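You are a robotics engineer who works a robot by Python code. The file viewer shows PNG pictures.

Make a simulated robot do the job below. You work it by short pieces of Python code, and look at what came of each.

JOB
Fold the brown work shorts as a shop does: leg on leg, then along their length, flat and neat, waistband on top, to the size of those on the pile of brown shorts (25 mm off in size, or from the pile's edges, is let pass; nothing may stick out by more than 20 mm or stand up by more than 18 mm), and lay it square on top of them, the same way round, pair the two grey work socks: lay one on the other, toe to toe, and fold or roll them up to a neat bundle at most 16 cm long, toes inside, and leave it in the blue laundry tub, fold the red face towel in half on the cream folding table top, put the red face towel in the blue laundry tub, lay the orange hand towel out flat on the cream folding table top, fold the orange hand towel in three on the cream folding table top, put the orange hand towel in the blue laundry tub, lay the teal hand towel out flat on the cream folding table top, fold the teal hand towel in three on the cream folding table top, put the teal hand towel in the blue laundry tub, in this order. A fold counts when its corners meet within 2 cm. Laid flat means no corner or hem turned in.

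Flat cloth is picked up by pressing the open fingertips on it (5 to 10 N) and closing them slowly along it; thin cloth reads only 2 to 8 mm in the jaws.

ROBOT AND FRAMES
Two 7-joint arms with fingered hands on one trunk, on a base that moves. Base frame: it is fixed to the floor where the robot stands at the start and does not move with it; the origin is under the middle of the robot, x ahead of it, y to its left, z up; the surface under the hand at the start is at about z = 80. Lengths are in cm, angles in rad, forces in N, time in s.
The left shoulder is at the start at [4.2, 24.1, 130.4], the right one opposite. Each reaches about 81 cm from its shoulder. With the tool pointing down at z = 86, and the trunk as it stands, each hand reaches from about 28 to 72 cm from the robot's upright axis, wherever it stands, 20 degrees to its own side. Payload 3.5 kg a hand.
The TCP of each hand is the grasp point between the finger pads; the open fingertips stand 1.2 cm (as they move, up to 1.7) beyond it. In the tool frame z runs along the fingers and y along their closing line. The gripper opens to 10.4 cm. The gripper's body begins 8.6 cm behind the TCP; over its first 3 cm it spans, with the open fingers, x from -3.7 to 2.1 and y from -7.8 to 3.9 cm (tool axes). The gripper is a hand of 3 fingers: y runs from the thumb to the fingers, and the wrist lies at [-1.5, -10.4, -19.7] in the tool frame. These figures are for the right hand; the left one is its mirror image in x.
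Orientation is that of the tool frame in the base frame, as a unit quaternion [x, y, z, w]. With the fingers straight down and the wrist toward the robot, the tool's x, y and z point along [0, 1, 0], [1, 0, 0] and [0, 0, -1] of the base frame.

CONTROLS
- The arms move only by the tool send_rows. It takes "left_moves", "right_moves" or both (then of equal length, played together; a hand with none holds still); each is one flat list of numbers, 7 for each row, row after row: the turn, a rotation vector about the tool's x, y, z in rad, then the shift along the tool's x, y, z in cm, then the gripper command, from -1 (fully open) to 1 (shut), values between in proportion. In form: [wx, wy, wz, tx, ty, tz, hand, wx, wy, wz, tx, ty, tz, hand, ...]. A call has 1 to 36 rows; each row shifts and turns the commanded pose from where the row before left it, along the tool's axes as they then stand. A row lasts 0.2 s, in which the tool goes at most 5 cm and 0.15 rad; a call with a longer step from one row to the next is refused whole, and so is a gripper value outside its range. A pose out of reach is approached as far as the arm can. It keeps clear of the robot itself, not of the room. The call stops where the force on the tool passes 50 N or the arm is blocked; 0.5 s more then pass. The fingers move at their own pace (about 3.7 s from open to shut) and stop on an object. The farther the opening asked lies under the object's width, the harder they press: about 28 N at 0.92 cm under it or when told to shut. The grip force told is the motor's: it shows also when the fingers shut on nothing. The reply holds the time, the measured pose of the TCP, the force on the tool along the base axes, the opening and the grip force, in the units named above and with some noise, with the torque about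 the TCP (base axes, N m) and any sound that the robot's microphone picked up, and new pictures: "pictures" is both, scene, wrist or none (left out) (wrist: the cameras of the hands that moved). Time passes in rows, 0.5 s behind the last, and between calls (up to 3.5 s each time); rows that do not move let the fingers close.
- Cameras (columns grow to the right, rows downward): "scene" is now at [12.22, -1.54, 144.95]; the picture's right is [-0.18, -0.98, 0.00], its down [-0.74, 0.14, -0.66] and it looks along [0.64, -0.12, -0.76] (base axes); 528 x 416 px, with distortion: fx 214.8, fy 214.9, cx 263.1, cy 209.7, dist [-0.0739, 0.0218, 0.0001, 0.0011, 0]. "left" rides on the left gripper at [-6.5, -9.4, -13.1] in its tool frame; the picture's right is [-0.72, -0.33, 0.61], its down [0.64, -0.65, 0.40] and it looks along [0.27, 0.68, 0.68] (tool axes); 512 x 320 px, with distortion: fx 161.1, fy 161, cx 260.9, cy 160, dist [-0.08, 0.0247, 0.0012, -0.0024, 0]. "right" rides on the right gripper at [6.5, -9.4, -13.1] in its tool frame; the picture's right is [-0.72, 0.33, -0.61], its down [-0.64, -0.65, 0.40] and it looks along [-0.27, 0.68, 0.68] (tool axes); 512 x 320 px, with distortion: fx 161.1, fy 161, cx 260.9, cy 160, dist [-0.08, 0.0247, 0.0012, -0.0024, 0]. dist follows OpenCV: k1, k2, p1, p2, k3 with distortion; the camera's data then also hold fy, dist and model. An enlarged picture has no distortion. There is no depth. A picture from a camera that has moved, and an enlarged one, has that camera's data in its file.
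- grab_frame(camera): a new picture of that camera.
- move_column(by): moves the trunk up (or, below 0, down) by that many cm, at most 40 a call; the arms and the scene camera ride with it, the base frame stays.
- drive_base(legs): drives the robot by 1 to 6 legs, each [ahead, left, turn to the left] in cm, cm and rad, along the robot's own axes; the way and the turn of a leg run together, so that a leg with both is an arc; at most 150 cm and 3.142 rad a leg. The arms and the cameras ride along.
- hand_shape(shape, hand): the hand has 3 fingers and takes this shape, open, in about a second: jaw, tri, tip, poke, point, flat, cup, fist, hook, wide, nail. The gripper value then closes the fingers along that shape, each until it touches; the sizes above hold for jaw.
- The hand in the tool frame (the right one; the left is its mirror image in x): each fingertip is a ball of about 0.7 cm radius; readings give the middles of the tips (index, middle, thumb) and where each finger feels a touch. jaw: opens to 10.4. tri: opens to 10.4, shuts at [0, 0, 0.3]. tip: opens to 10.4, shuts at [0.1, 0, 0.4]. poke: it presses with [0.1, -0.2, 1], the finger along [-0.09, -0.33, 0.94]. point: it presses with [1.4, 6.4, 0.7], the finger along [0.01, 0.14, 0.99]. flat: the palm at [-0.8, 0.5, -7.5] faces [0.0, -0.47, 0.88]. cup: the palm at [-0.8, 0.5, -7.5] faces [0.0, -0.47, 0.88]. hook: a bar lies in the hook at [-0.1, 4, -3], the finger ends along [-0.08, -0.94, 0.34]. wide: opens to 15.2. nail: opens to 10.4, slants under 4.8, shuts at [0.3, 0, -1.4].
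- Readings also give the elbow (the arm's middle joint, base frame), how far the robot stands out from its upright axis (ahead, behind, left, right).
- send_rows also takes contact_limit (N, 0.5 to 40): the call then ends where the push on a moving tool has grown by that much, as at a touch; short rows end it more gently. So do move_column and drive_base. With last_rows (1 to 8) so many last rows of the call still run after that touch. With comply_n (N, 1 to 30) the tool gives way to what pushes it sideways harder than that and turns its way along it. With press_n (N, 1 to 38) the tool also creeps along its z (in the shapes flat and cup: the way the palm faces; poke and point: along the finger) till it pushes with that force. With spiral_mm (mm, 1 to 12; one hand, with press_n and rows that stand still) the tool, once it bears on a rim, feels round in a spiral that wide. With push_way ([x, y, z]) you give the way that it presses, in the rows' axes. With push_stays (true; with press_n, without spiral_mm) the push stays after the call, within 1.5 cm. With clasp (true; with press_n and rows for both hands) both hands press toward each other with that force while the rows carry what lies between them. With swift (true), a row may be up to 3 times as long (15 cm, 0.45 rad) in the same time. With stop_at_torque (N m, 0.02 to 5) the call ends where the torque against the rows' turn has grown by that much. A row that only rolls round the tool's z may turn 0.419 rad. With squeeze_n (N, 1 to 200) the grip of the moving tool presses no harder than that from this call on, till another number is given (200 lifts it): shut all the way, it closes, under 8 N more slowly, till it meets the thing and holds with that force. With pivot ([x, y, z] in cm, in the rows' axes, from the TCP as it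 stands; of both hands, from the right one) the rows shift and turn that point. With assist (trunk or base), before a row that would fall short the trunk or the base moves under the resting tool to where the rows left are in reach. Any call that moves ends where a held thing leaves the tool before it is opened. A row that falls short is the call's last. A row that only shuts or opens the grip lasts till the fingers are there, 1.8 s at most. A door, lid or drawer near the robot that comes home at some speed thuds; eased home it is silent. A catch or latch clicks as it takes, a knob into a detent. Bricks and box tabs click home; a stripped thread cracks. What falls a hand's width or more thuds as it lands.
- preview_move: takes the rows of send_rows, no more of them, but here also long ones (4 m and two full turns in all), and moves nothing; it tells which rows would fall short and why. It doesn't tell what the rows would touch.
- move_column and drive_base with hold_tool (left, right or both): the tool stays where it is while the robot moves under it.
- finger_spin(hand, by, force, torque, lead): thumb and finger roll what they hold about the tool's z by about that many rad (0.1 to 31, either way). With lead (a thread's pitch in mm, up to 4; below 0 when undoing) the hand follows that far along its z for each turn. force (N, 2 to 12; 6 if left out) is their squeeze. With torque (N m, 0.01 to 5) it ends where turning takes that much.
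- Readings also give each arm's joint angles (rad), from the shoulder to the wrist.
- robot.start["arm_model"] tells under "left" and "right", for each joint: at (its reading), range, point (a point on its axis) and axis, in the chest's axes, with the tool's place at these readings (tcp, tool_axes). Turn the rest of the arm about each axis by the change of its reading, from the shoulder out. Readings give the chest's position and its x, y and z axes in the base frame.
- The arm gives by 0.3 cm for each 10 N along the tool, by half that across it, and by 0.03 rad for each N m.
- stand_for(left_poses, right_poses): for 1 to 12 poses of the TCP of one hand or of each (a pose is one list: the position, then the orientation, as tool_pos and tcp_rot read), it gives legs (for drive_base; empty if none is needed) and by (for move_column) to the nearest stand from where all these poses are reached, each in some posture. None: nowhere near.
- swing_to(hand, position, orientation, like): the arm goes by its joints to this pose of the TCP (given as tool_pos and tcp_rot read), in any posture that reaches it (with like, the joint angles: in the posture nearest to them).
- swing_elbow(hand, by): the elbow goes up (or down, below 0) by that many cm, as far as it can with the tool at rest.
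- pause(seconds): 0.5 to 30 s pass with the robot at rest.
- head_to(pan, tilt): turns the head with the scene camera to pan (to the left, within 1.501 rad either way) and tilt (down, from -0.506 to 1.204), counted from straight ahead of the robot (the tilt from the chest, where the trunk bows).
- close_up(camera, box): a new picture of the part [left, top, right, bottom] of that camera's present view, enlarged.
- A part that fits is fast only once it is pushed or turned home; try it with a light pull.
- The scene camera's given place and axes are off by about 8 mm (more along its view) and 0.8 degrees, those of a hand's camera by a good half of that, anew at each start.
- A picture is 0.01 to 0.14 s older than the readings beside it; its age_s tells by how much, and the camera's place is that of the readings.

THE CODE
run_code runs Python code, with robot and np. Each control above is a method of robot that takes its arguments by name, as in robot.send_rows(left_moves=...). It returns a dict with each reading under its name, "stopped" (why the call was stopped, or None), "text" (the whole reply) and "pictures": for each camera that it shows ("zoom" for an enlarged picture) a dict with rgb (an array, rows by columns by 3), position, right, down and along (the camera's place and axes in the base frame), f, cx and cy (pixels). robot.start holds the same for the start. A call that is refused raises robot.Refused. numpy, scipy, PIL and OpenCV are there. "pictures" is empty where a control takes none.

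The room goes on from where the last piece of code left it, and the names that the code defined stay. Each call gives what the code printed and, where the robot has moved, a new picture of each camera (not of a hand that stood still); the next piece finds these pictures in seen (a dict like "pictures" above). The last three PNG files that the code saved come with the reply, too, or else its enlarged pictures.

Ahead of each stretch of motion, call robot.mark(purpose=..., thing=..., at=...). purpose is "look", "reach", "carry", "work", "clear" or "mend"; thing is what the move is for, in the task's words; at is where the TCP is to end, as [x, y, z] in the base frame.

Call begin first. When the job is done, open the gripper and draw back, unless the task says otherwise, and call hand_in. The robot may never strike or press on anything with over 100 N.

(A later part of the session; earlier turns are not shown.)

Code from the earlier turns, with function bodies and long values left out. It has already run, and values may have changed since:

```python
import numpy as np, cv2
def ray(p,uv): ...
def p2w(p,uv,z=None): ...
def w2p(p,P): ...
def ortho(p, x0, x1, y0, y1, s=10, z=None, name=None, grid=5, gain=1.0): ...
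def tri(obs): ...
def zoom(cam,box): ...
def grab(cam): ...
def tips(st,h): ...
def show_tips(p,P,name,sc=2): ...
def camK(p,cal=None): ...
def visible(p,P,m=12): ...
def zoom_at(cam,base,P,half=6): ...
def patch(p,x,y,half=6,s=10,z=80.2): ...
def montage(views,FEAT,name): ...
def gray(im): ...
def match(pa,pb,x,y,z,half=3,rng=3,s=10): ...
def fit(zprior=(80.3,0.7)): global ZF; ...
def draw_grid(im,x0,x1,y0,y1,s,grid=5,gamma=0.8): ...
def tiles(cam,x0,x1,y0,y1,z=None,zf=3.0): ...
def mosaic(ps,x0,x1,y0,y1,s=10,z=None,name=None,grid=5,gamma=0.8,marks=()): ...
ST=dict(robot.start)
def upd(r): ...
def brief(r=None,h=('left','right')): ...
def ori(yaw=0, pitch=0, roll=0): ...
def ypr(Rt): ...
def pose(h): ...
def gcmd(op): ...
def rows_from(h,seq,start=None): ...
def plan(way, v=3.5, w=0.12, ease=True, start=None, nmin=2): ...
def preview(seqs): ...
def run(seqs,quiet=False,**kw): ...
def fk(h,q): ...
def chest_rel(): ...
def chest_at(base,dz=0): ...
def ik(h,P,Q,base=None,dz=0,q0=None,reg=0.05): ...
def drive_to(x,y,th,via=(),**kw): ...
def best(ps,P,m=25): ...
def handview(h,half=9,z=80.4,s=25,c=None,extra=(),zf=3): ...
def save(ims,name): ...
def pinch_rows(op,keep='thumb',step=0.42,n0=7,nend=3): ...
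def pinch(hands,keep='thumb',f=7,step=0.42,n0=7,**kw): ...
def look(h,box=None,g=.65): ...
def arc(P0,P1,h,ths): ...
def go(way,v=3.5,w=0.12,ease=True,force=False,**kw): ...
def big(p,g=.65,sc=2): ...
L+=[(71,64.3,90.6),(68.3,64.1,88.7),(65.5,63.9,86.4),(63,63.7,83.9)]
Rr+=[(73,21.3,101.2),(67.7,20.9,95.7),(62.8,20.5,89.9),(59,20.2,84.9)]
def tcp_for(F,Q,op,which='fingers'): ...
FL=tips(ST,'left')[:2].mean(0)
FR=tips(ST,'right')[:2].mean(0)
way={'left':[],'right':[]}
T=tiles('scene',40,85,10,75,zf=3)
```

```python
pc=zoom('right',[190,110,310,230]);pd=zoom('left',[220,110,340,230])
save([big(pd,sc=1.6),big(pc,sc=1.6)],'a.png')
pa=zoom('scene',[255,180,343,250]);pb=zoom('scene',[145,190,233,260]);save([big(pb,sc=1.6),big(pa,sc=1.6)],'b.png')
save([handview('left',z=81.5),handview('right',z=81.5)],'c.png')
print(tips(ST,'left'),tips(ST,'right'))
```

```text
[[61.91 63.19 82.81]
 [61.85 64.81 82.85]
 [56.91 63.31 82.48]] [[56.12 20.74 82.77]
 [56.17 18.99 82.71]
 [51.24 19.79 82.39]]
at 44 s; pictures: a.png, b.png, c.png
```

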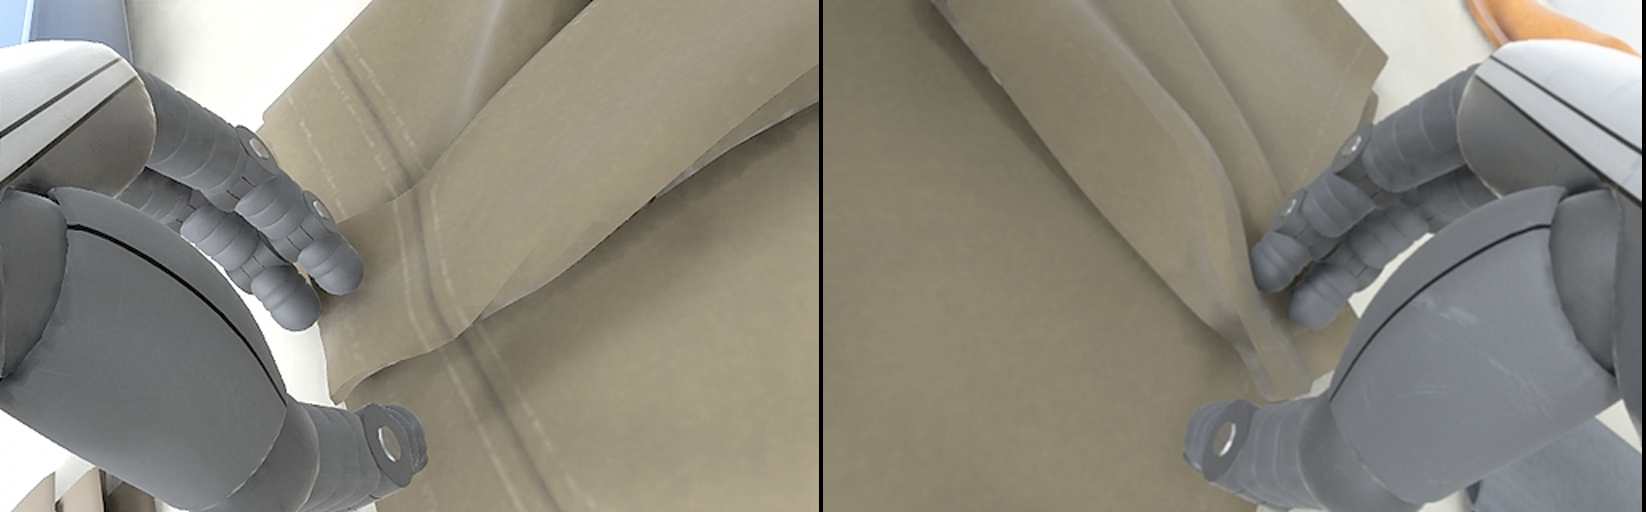

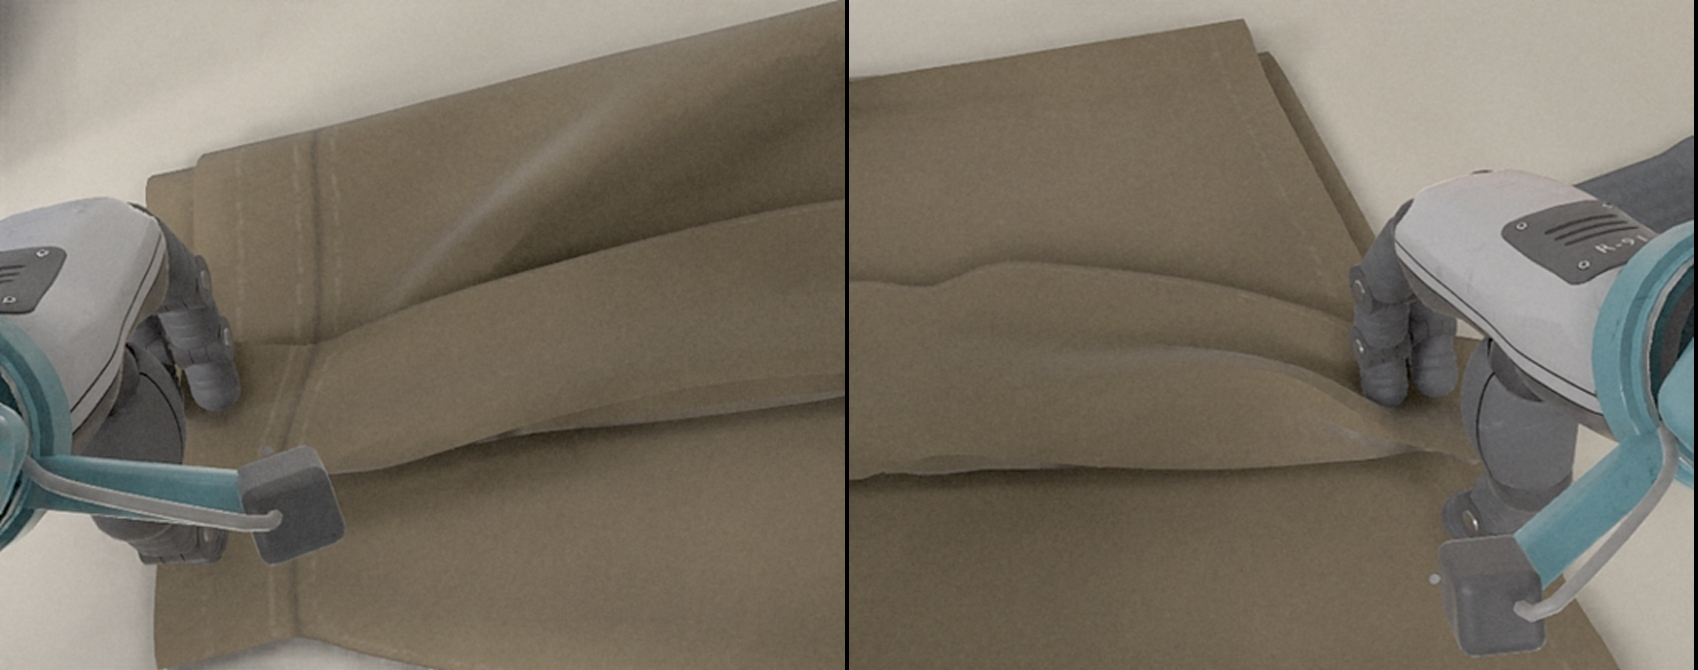

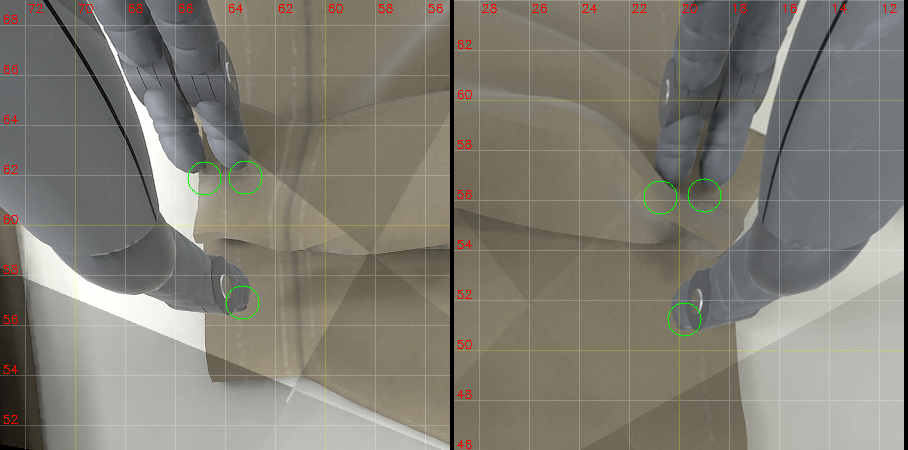

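```python
robot.mark(purpose='work',thing='brown work shorts',at=[46,20,82.5])
def fway(pts,yaw,pitch,op,which='fingers',roll=0):
    Q=ori(yaw,pitch,roll);return [(tcp_for(F,Q,op,which),Q,op) for F in pts]
way={'left':fway([(63.2,62.9,83.1),(63.2,62.9,82.0),(61,62.75,82.0),(58.7,62.6,82.0)],4,-8,3.5),
     'right':fway([(57.5,20.4,83.1),(57.5,20.4,82.0),(55,20.25,82.0),(52,20.1,82.0)],3,-8,3.5)}
r=go(way,v=0.8,w=.08)
T=tiles('scene',40,85,10,75,zf=3)
mosaic(T,38,88,8,78,s=14,z=80.5,name='b.png');save([look('left'),look('right')],'a.png')
```

```text
t 46.9 stopped: None base [8.91, 43.15, 0.076] chest [13.73, 43.46, 120.5]
  left pos [56.37, 62.46, 82.64] ypr [ 4.  -8.1 -0.2] F [0.6, 0.2, 0.5] open 3.53 grip 0.0 q [ 0.55  0.4  -0.63  1.88  0.28 -1.57  0.68] elb [26.9, 78.9, 95.4]
  right pos [49.67, 20.03, 82.77] ypr [ 2.8 -8.  -0.1] F [0.9, -0.1, -0.3] open 3.35 grip 0.1 q [ 0.13  0.76 -0.35  2.27  0.4  -1.49  0.72] elb [21.9, -0.1, 97.7]
  >> left joints allow a turn about the tool's z of: [2.618, -1.222] | right joints allow a turn about the tool's z of: [0.698, -4.014]
at 47 s; pictures: scene, right, left, b.png, a.png
```

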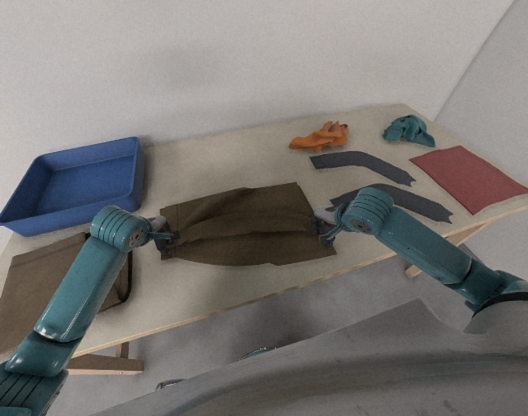

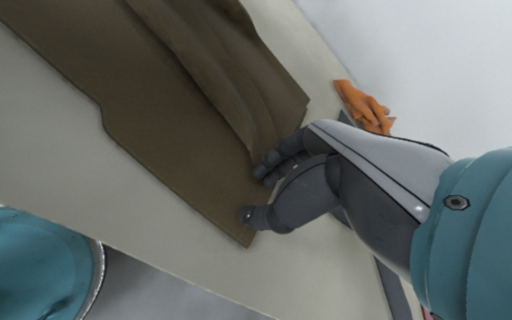

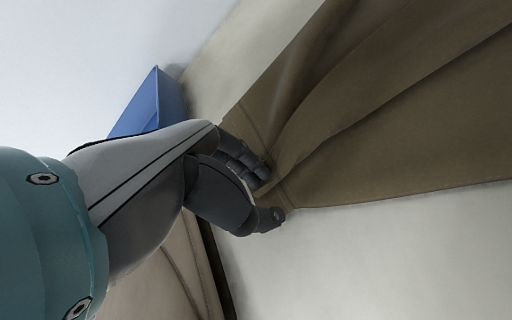

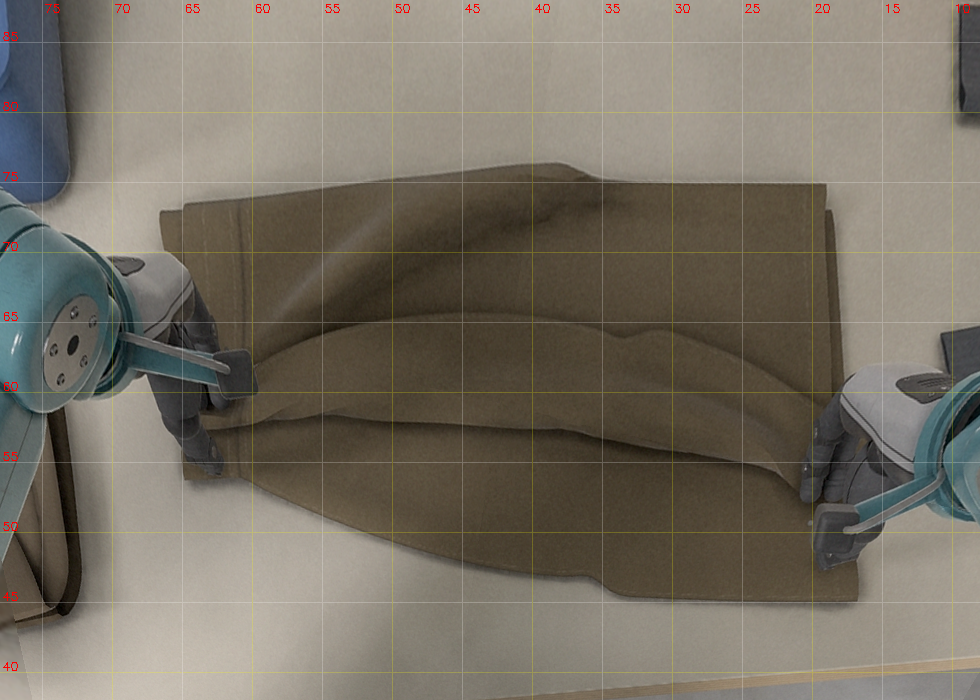

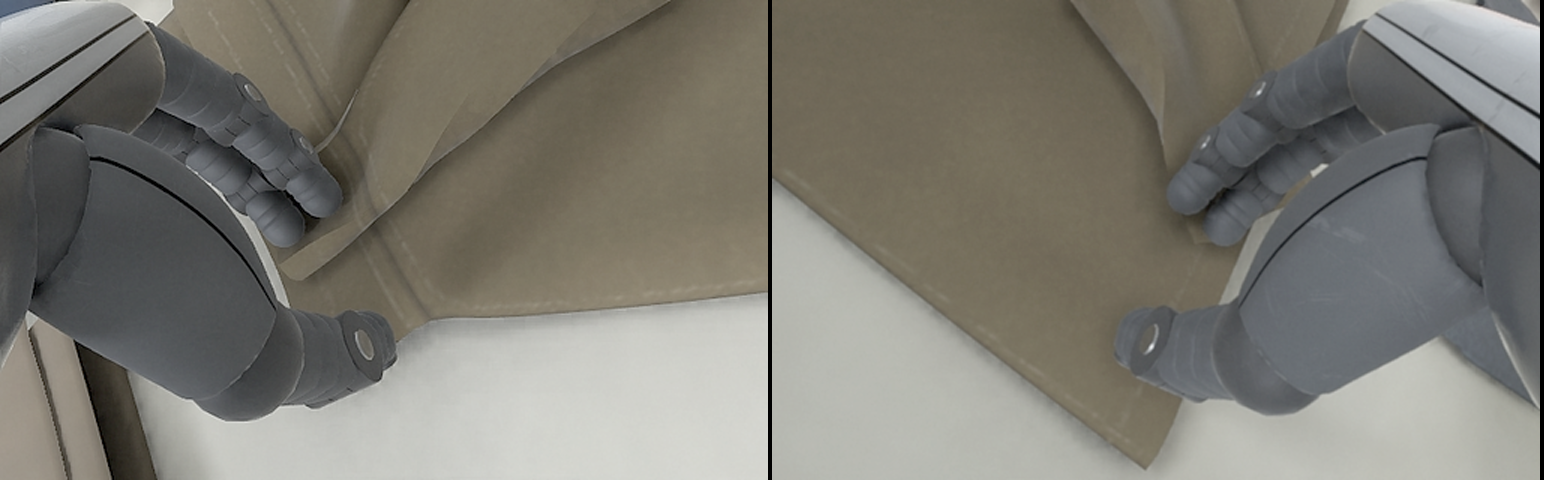

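```python
robot.mark(purpose='mend',thing='brown work shorts',at=[57.6,24,82.4])
way={'right':fway([(52.5,20.6,84.2),(58.5,23.4,84.4),(60.0,24,82.8),(60.0,24,81.7)],3,-8,3.5)}
r=go(way,v=1.6,w=.08)
print(tips(ST,'right'),tips(ST,'left'))
save([handview('right',z=81.2),look('right')],'a.png')
```

```text
t 49.3 stopped: None base [8.91, 43.15, 0.076] chest [13.72, 43.46, 120.51]
  right pos [57.59, 23.83, 82.39] ypr [ 3.2 -8.1 -0.3] F [0.7, -0.3, 1.0] open 3.37 grip 0.1 q [ 0.43  0.57 -0.49  1.98  0.38 -1.51  0.63] elb [28.9, 5.2, 96.1]
  >> right joints allow a turn about the tool's z of: [0.873, -3.491]
[[59.97 24.58 81.57]
 [59.97 22.85 81.62]
 [55.09 23.63 82.43]] [[58.87 61.98 81.92]
 [58.76 63.66 81.93]
 [53.87 62.18 82.75]]
at 49 s; pictures: scene, right, a.png
```

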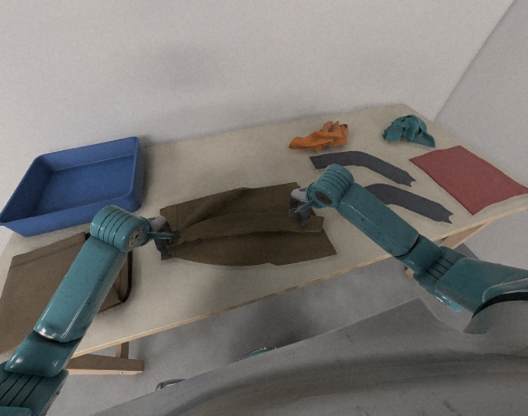

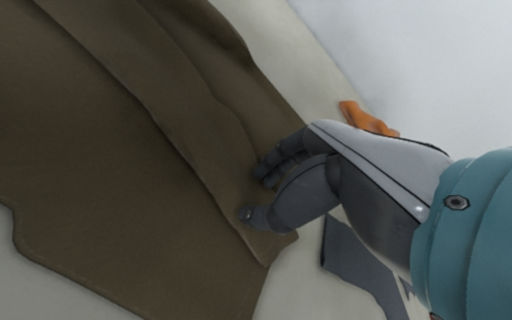

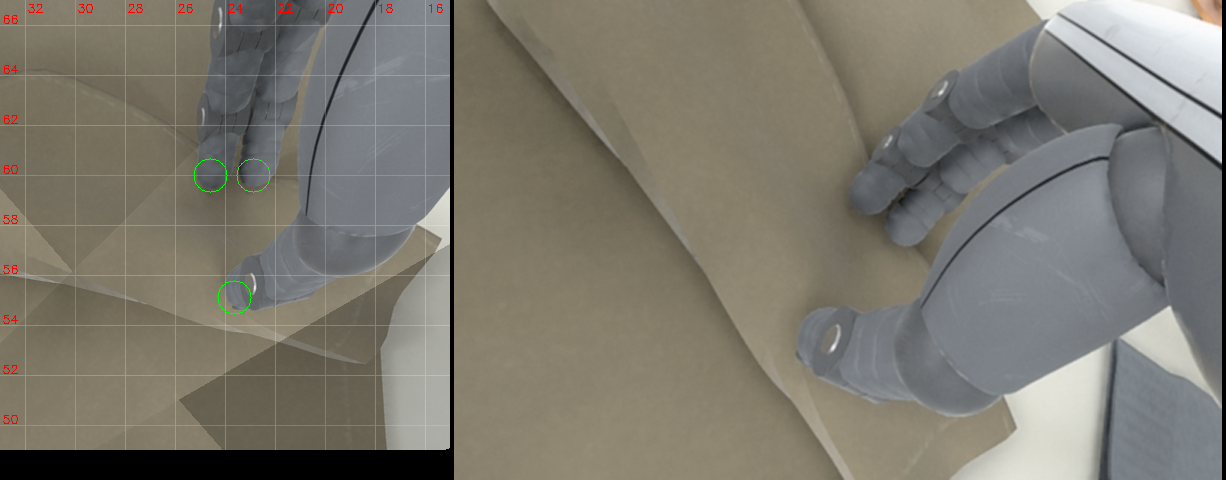

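```python
robot.mark(purpose='work',thing='brown work shorts',at=[45,23,82.3])
way={'left':fway([(58.4,62.55,81.65),(56,62.4,81.55),(53.3,62.2,81.4)],4,-8,3.5),
     'right':fway([(59.3,23.95,81.55),(54,23.7,81.55),(49,23.5,81.5)],3,-8,3.5)}
r=go(way,v=0.8,w=.08)
T=tiles('scene',40,85,10,75,zf=3)
mosaic(T,38,88,8,78,s=14,z=80.5,name='b.png');save([look('left'),look('right')],'a.png')
```

```text
t 52.8 stopped: None base [8.91, 43.15, 0.076] chest [13.72, 43.45, 120.51]
  left pos [50.88, 62.03, 82.13] ypr [ 3.9 -8.1 -0.2] F [-0.1, 0.3, -0.3] open 3.54 grip 0.0 q [ 0.41  0.46 -0.64  2.08  0.23 -1.62  0.75] elb [22.9, 80.2, 94.3]
  right pos [46.57, 23.39, 82.22] ypr [ 3.  -7.9  0.4] F [1.0, 0.2, -0.2] open 3.55 grip 0.0 q [ 0.1   0.71 -0.46  2.36  0.28 -1.54  0.8 ] elb [21.0, 1.0, 96.6]
  >> left joints allow a turn about the tool's z of: [3.84, -0.873] | right joints allow a turn about the tool's z of: [1.047, -4.189]
at 53 s; pictures: scene, right, left, b.png, a.png
```

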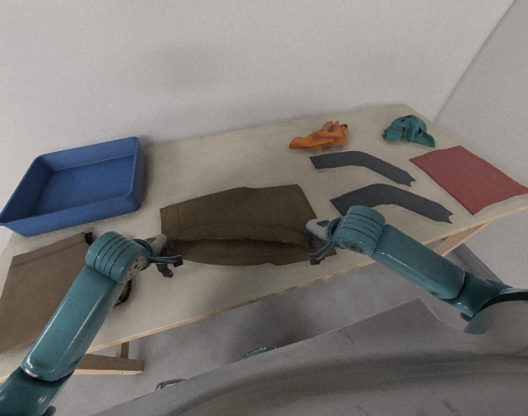

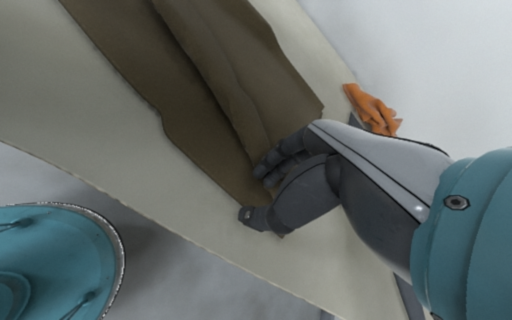

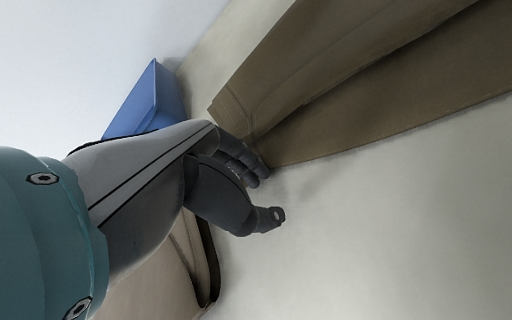

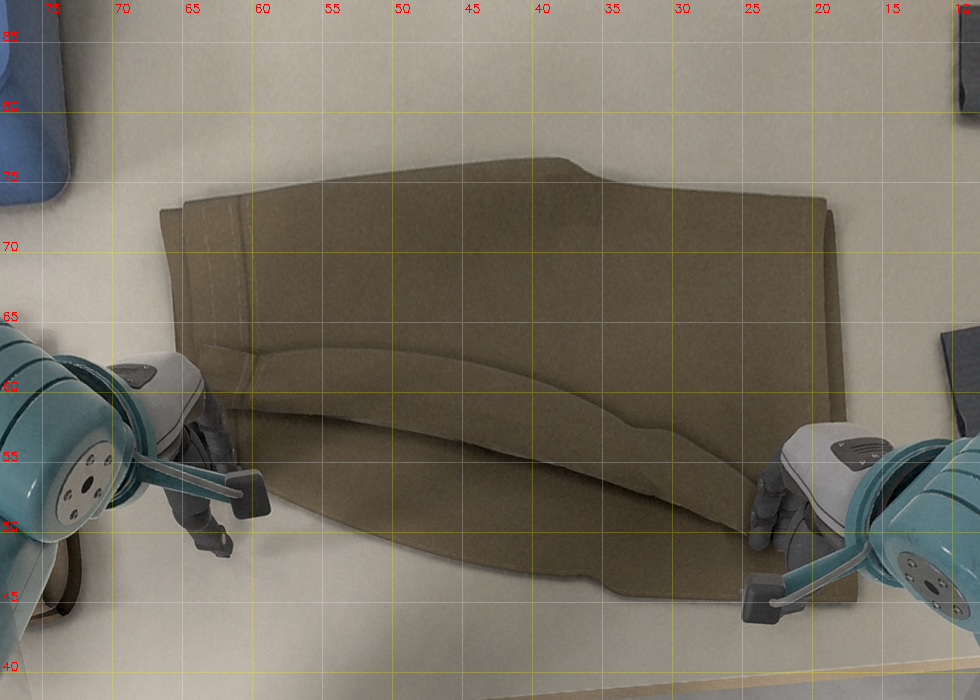

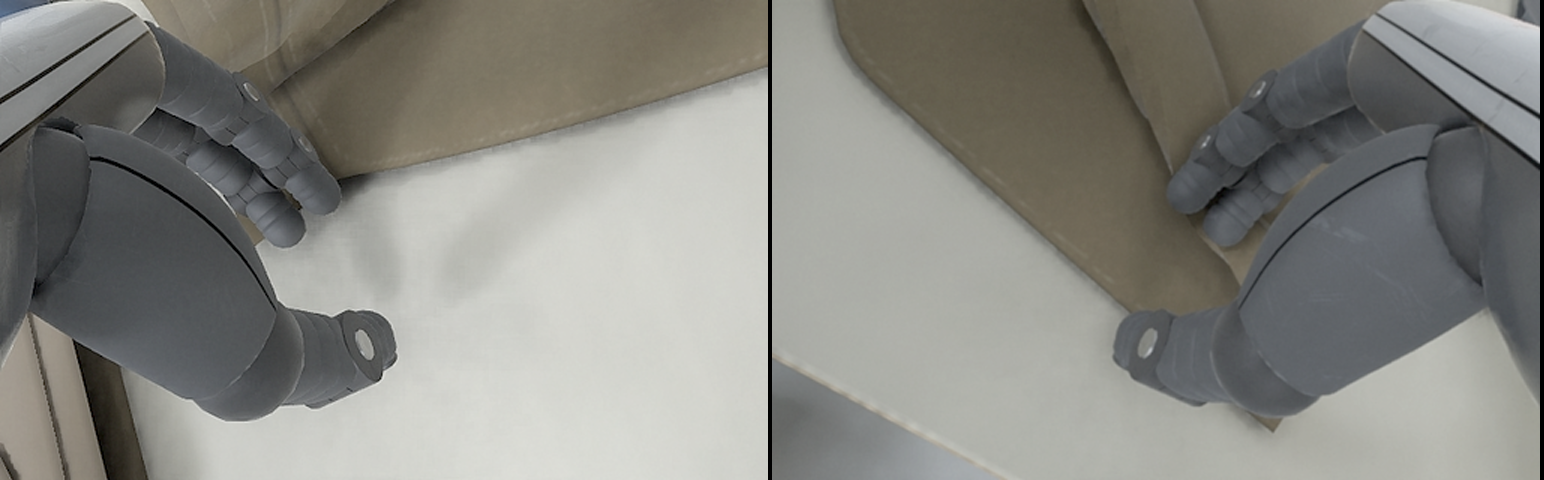

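```python
robot.mark(purpose='mend',thing='brown work shorts',at=[45,36,83])
way={'left':fway([(53.5,61,85)],4,-12,4.5)+fway([(62,53,85),(64.6,51.5,83),(64.4,51.5,81.35)],-3,-18,4.5),
     'right':fway([(49.5,24.5,85)],3,-12,4.5)+fway([(57.5,31.5,85),(59.8,32.6,83),(59.6,32.6,81.35)],-3,-18,4.5)}
sq=plan(way,v=2.2,w=.1)
for h in sq:
    P,Q,o=sq[h][-1];print(h,P,P+Q.apply([-6.5 if h=='left' else 6.5,-9.4,-13.1]),P+Q.apply([1.5 if h=='left' else -1.5,-10.4,-19.7]))
preview(sq)
```

```text
left [61.69 51.64 82.61] [56.47 45.41 97.97] [ 57.97  53.34 104.56]
right [56.89 32.74 82.61] [52.35 39.49 97.97] [ 53.01  31.44 104.56]
preview: every row is in reach
left fingertips at the last pose, as now bent (base frame): [[63.9, 51.0, 81.4], [63.9, 52.7, 81.4], [59.3, 51.8, 83.0]]
right fingertips at the last pose, as now bent (base frame): [[59.2, 33.3, 81.4], [59.0, 31.6, 81.6], [54.3, 32.9, 83.1]]
at 53 s; pictures: scene
```

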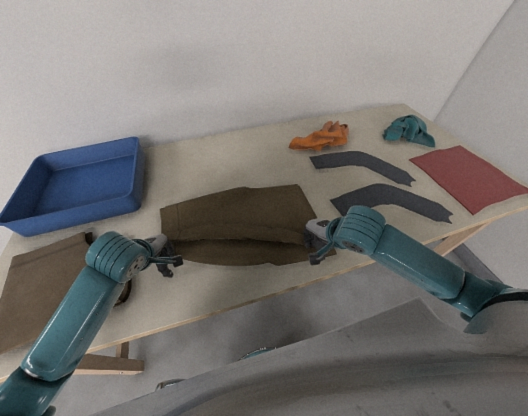

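```python
r=run(sq)
print(tips(ST,'left'),tips(ST,'right'))
save([handview('left',z=81.0),handview('right',z=81.0)],'a.png')
```

```text
t 55.8 stopped: None base [8.92, 43.15, 0.076] chest [13.73, 43.46, 120.5]
  left pos [61.72, 51.69, 82.55] ypr [ -2.7 -17.9   0.2] F [0.9, -0.2, 0.2] open 4.38 grip 0.1 q [ 0.94  0.13 -0.9   1.35  0.47 -1.54  0.7 ] elb [36.7, 71.2, 100.7]
  right pos [56.85, 32.77, 82.64] ypr [ -3.  -17.8  -0.1] F [1.5, -1.0, -0.3] open 4.36 grip 0.0 q [ 0.61  0.31 -0.63  1.81  0.31 -1.77  0.8 ] elb [33.8, 13.2, 95.5]
  >> left joints allow a turn about the tool's z of: [1.396, -1.222] | right joints allow a turn about the tool's z of: [0.524, -2.443]
[[64.31 50.95 81.23]
 [64.53 52.64 81.31]
 [58.82 51.94 83.23]] [[59.47 33.27 81.35]
 [59.5  31.51 81.36]
 [53.89 32.99 83.24]]
at 56 s; pictures: scene, right, left, a.png
```

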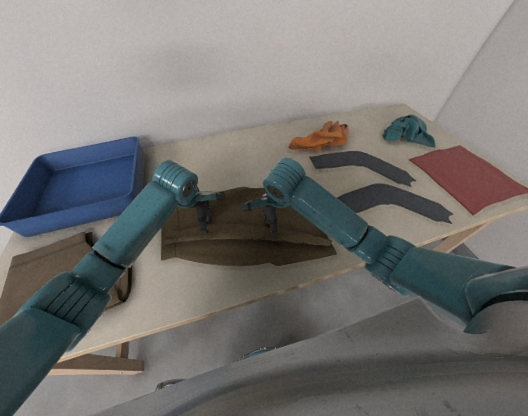

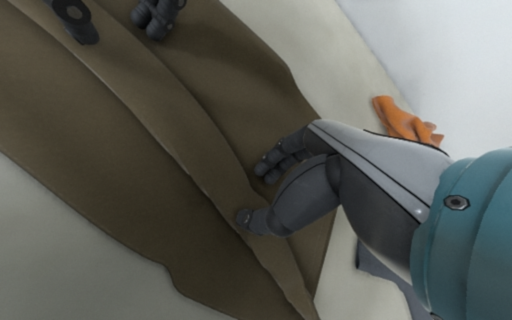

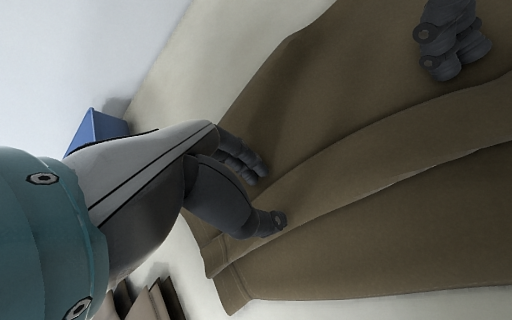

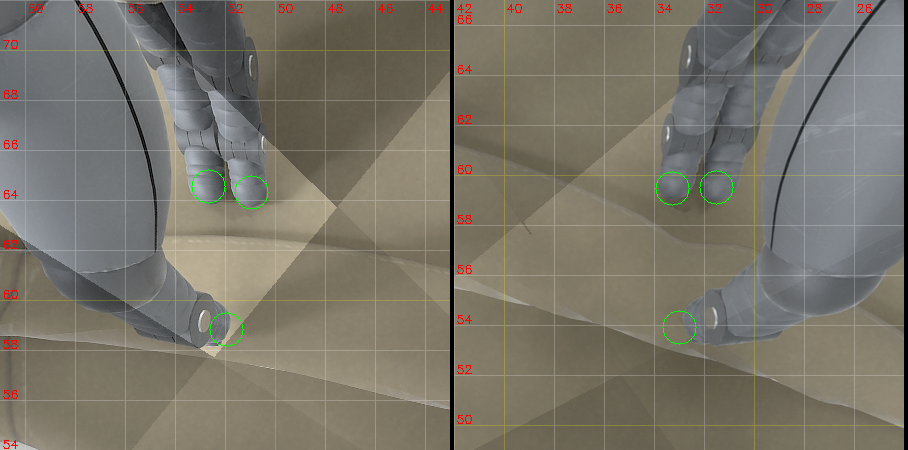

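```python
robot.mark(purpose='work',thing='brown work shorts',at=[43,33.5,82.5])
way={'left':fway([(62,51.6,81.25),(56,52,81.25),(50,52.6,81.25)],-3,-18,4.5),
     'right':fway([(57.3,32.7,81.25),(51.5,33.0,81.25),(45.7,33.3,81.25)],-3,-18,4.5)}
r=go(way,v=1.1,w=.08)
T=tiles('scene',40,85,10,75,zf=3)
mosaic(T,38,88,8,78,s=14,z=80.5,name='b.png');
```

```text
t 59.5 stopped: None base [8.91, 43.15, 0.076] chest [13.75, 43.46, 120.46]
  left pos [47.31, 52.8, 82.52] ypr [ -2.7 -17.9   0.2] F [0.7, -0.5, 0.0] open 4.4 grip 0.0 q [ 0.66  0.35 -0.96  2.01  0.39 -1.78  0.94] elb [29.3, 76.9, 95.9]
  right pos [43.02, 33.45, 82.45] ypr [ -2.9 -18.2   0.1] F [1.7, -0.3, -0.2] open 4.42 grip 0.1 q [ 0.32  0.39 -0.75  2.28  0.18 -1.94  0.99] elb [25.9, 10.5, 92.6]
  >> left joints allow a turn about the tool's z of: [3.665, -0.349] | right joints allow a turn about the tool's z of: [0.175, -4.363]
at 60 s; pictures: scene, right, left, b.png
```

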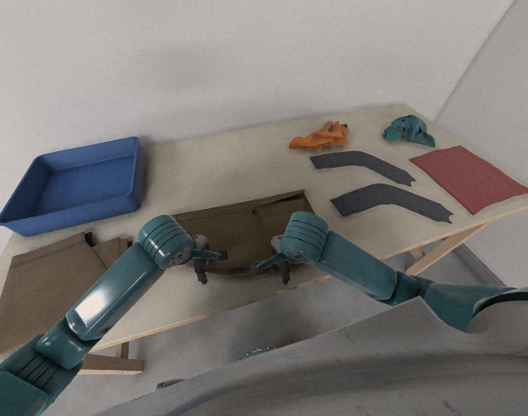

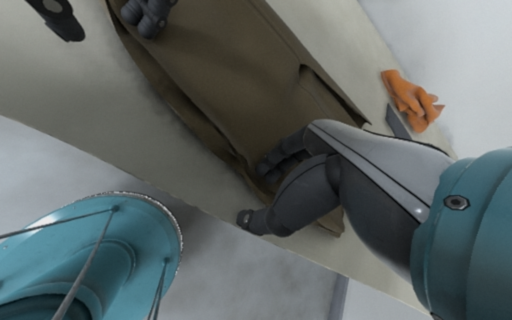

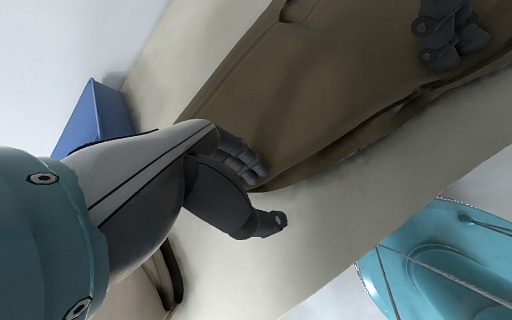

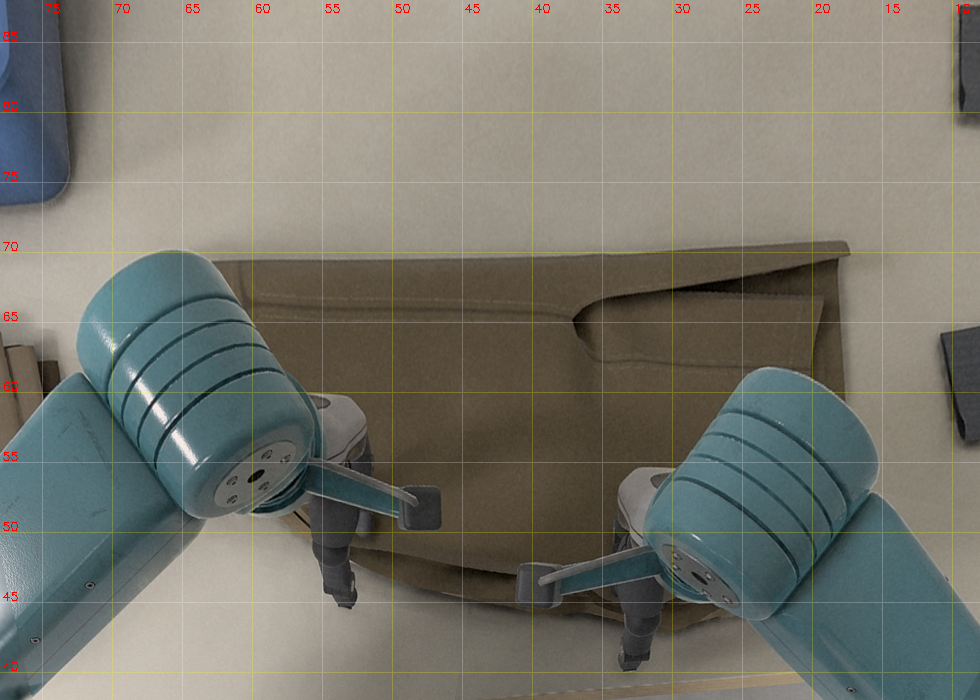

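```python
robot.mark(purpose='mend',thing='brown work shorts',at=[56,72,96])
way={'left':[([47.5,53,86],ori(-3,-15),4.5),([52,66,94],ori(4,10),4.5),([54,72,96],ori(4,20),4.5)],
     'right':[([43.3,33.3,86],ori(-3,-15),4.5),([50,18,94],ori(4,10),4.5),([54,10,96],ori(4,20),4.5)]}
r=go(way,v=3.5)
T=tiles('scene',38,85,10,75,zf=4)
mosaic(T,36,80,8,78,s=16,z=80.5,name='b.png');
save([big(zoom('left',[250,40,512,260]),sc=1.6),big(zoom('right',[20,40,280,260]),sc=1.6)],'a.png')
```

```text
PREVIEW: right hand would fall short: row 4, 5, 6, 7, 8, 9, 10 (row 4: joint 4 at its end (1 is at the shoulder); short by 0.7 cm and 0.017 rad; another posture of the arm reaches the last pose; with assist the robot looks for a place from which the rows are in reach)
left fingertips at the last pose, as now bent (base frame): [[57.1, 71.6, 96.6], [57.0, 73.3, 96.5], [51.4, 71.9, 94.6]]
right fingertips at the last pose, as now bent (base frame): [[56.8, 10.8, 96.7], [56.9, 9.1, 96.8], [51.3, 9.8, 94.8]]
Traceback (most recent call last):
  File "code35", line 4, in <module>
    r=go(way,v=3.5)
  File "code23", line 10, in go
    if not force: raise RuntimeError('not run')
                  ^^^^^^^^^^^^^^^^^^^^^^^^^^^^^
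RuntimeError: not run
at 60 s; pictures: scene
```

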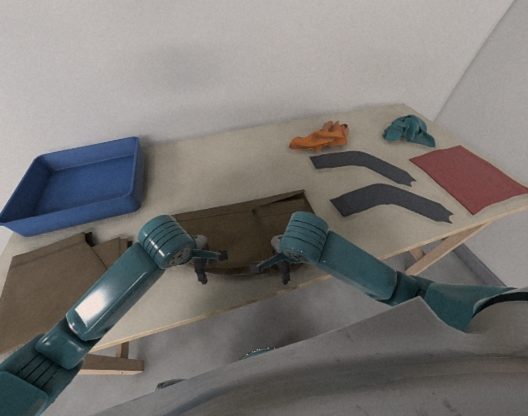

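```python
way={'left':[([48,53,86],ori(-3,-15),4.5),([58,64,92],ori(4,-5),4.5),([64,70,94],ori(4,5),4.5)],
     'right':[([44,33.3,86],ori(-3,-15),4.5),([55,20,90],ori(4,-5),4.5),([62,12,92],ori(4,5),4.5)]}
r=go(way,v=3.5)
T=tiles('scene',38,85,10,75,zf=4)
mosaic(T,36,80,8,78,s=16,z=80.5,name='b.png');
save([big(zoom('left',[250,40,512,300]),sc=1.6),big(zoom('right',[0,40,280,300]),sc=1.6)],'a.png')
```

```text
t 62.5 stopped: None base [8.91, 43.15, 0.076] chest [13.74, 43.45, 120.47]
  left pos [64.12, 70.02, 93.94] ypr [ 3.7  4.8 -0.1] F [-0.1, 0.1, 0.2] open 4.4 grip 0.0 q [ 0.82  0.63 -0.61  1.88  0.48 -1.46  0.67] elb [30.5, 85.2, 102.1]
  right pos [62.0, 11.92, 92.07] ypr [4.1 4.9 0.1] F [0.0, 0.5, -0.1] open 4.42 grip 0.0 q [ 0.4   0.98 -0.26  2.04  0.69 -1.24  0.57] elb [26.7, -4.4, 104.1]
  >> left joints allow a turn about the tool's z of: [2.443, -0.873] | right joints allow a turn about the tool's z of: [1.047, -3.491]
at 62 s; pictures: scene, right, left, b.png, a.png
```

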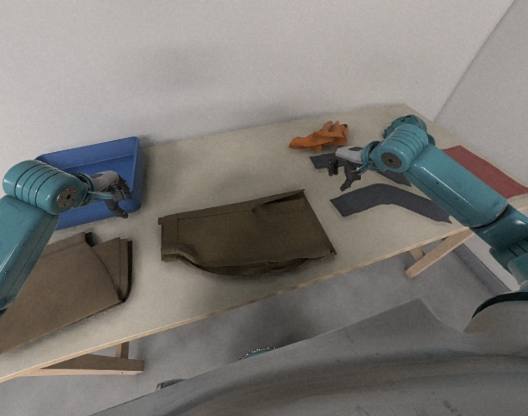

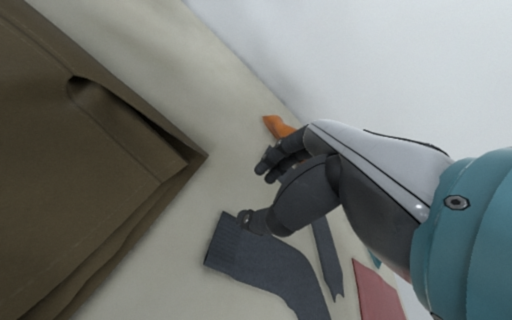

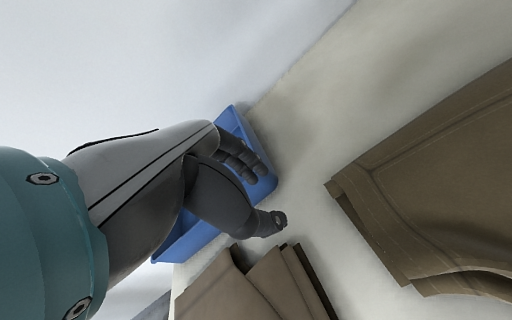

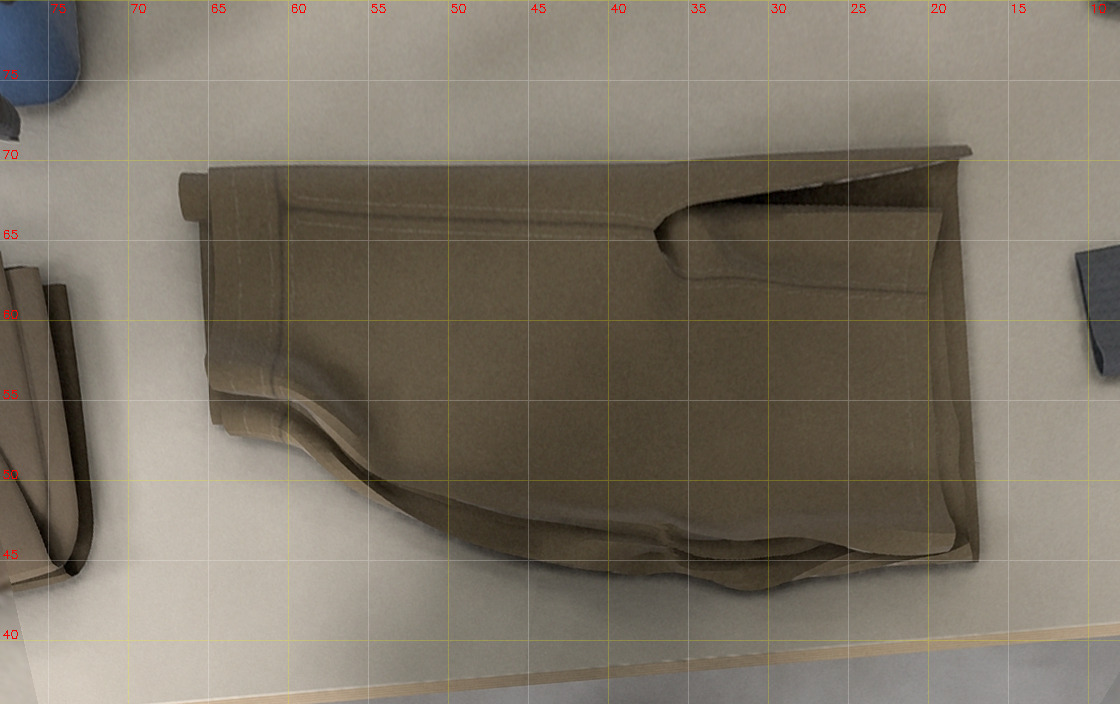

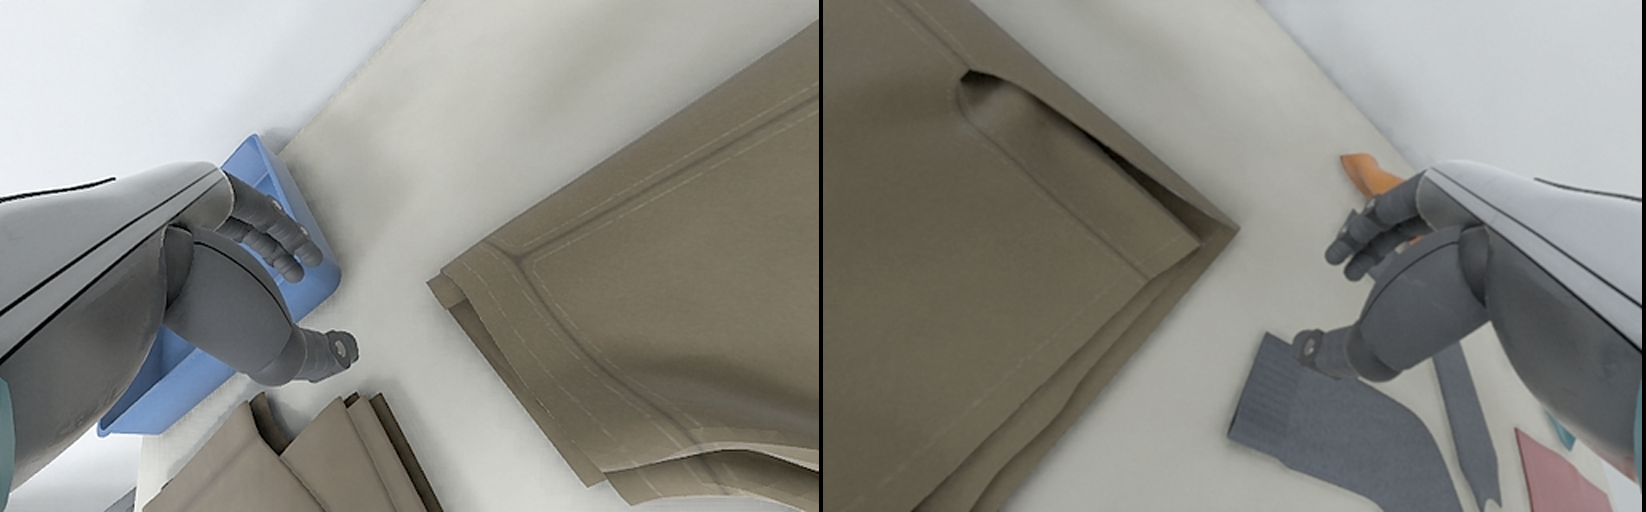

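```python
save([big(zoom('scene',[152,225,240,285]),sc=2.4)],'a.png')
save([big(zoom('scene',[255,228,343,288]),sc=2.4)],'b.png')
save([big(zoom('left',[380,230,512,320]),sc=1.6),big(zoom('right',[0,180,180,320]),sc=1.6)],'c.png')
```

```text
at 62 s; pictures: a.png, b.png, c.png
```

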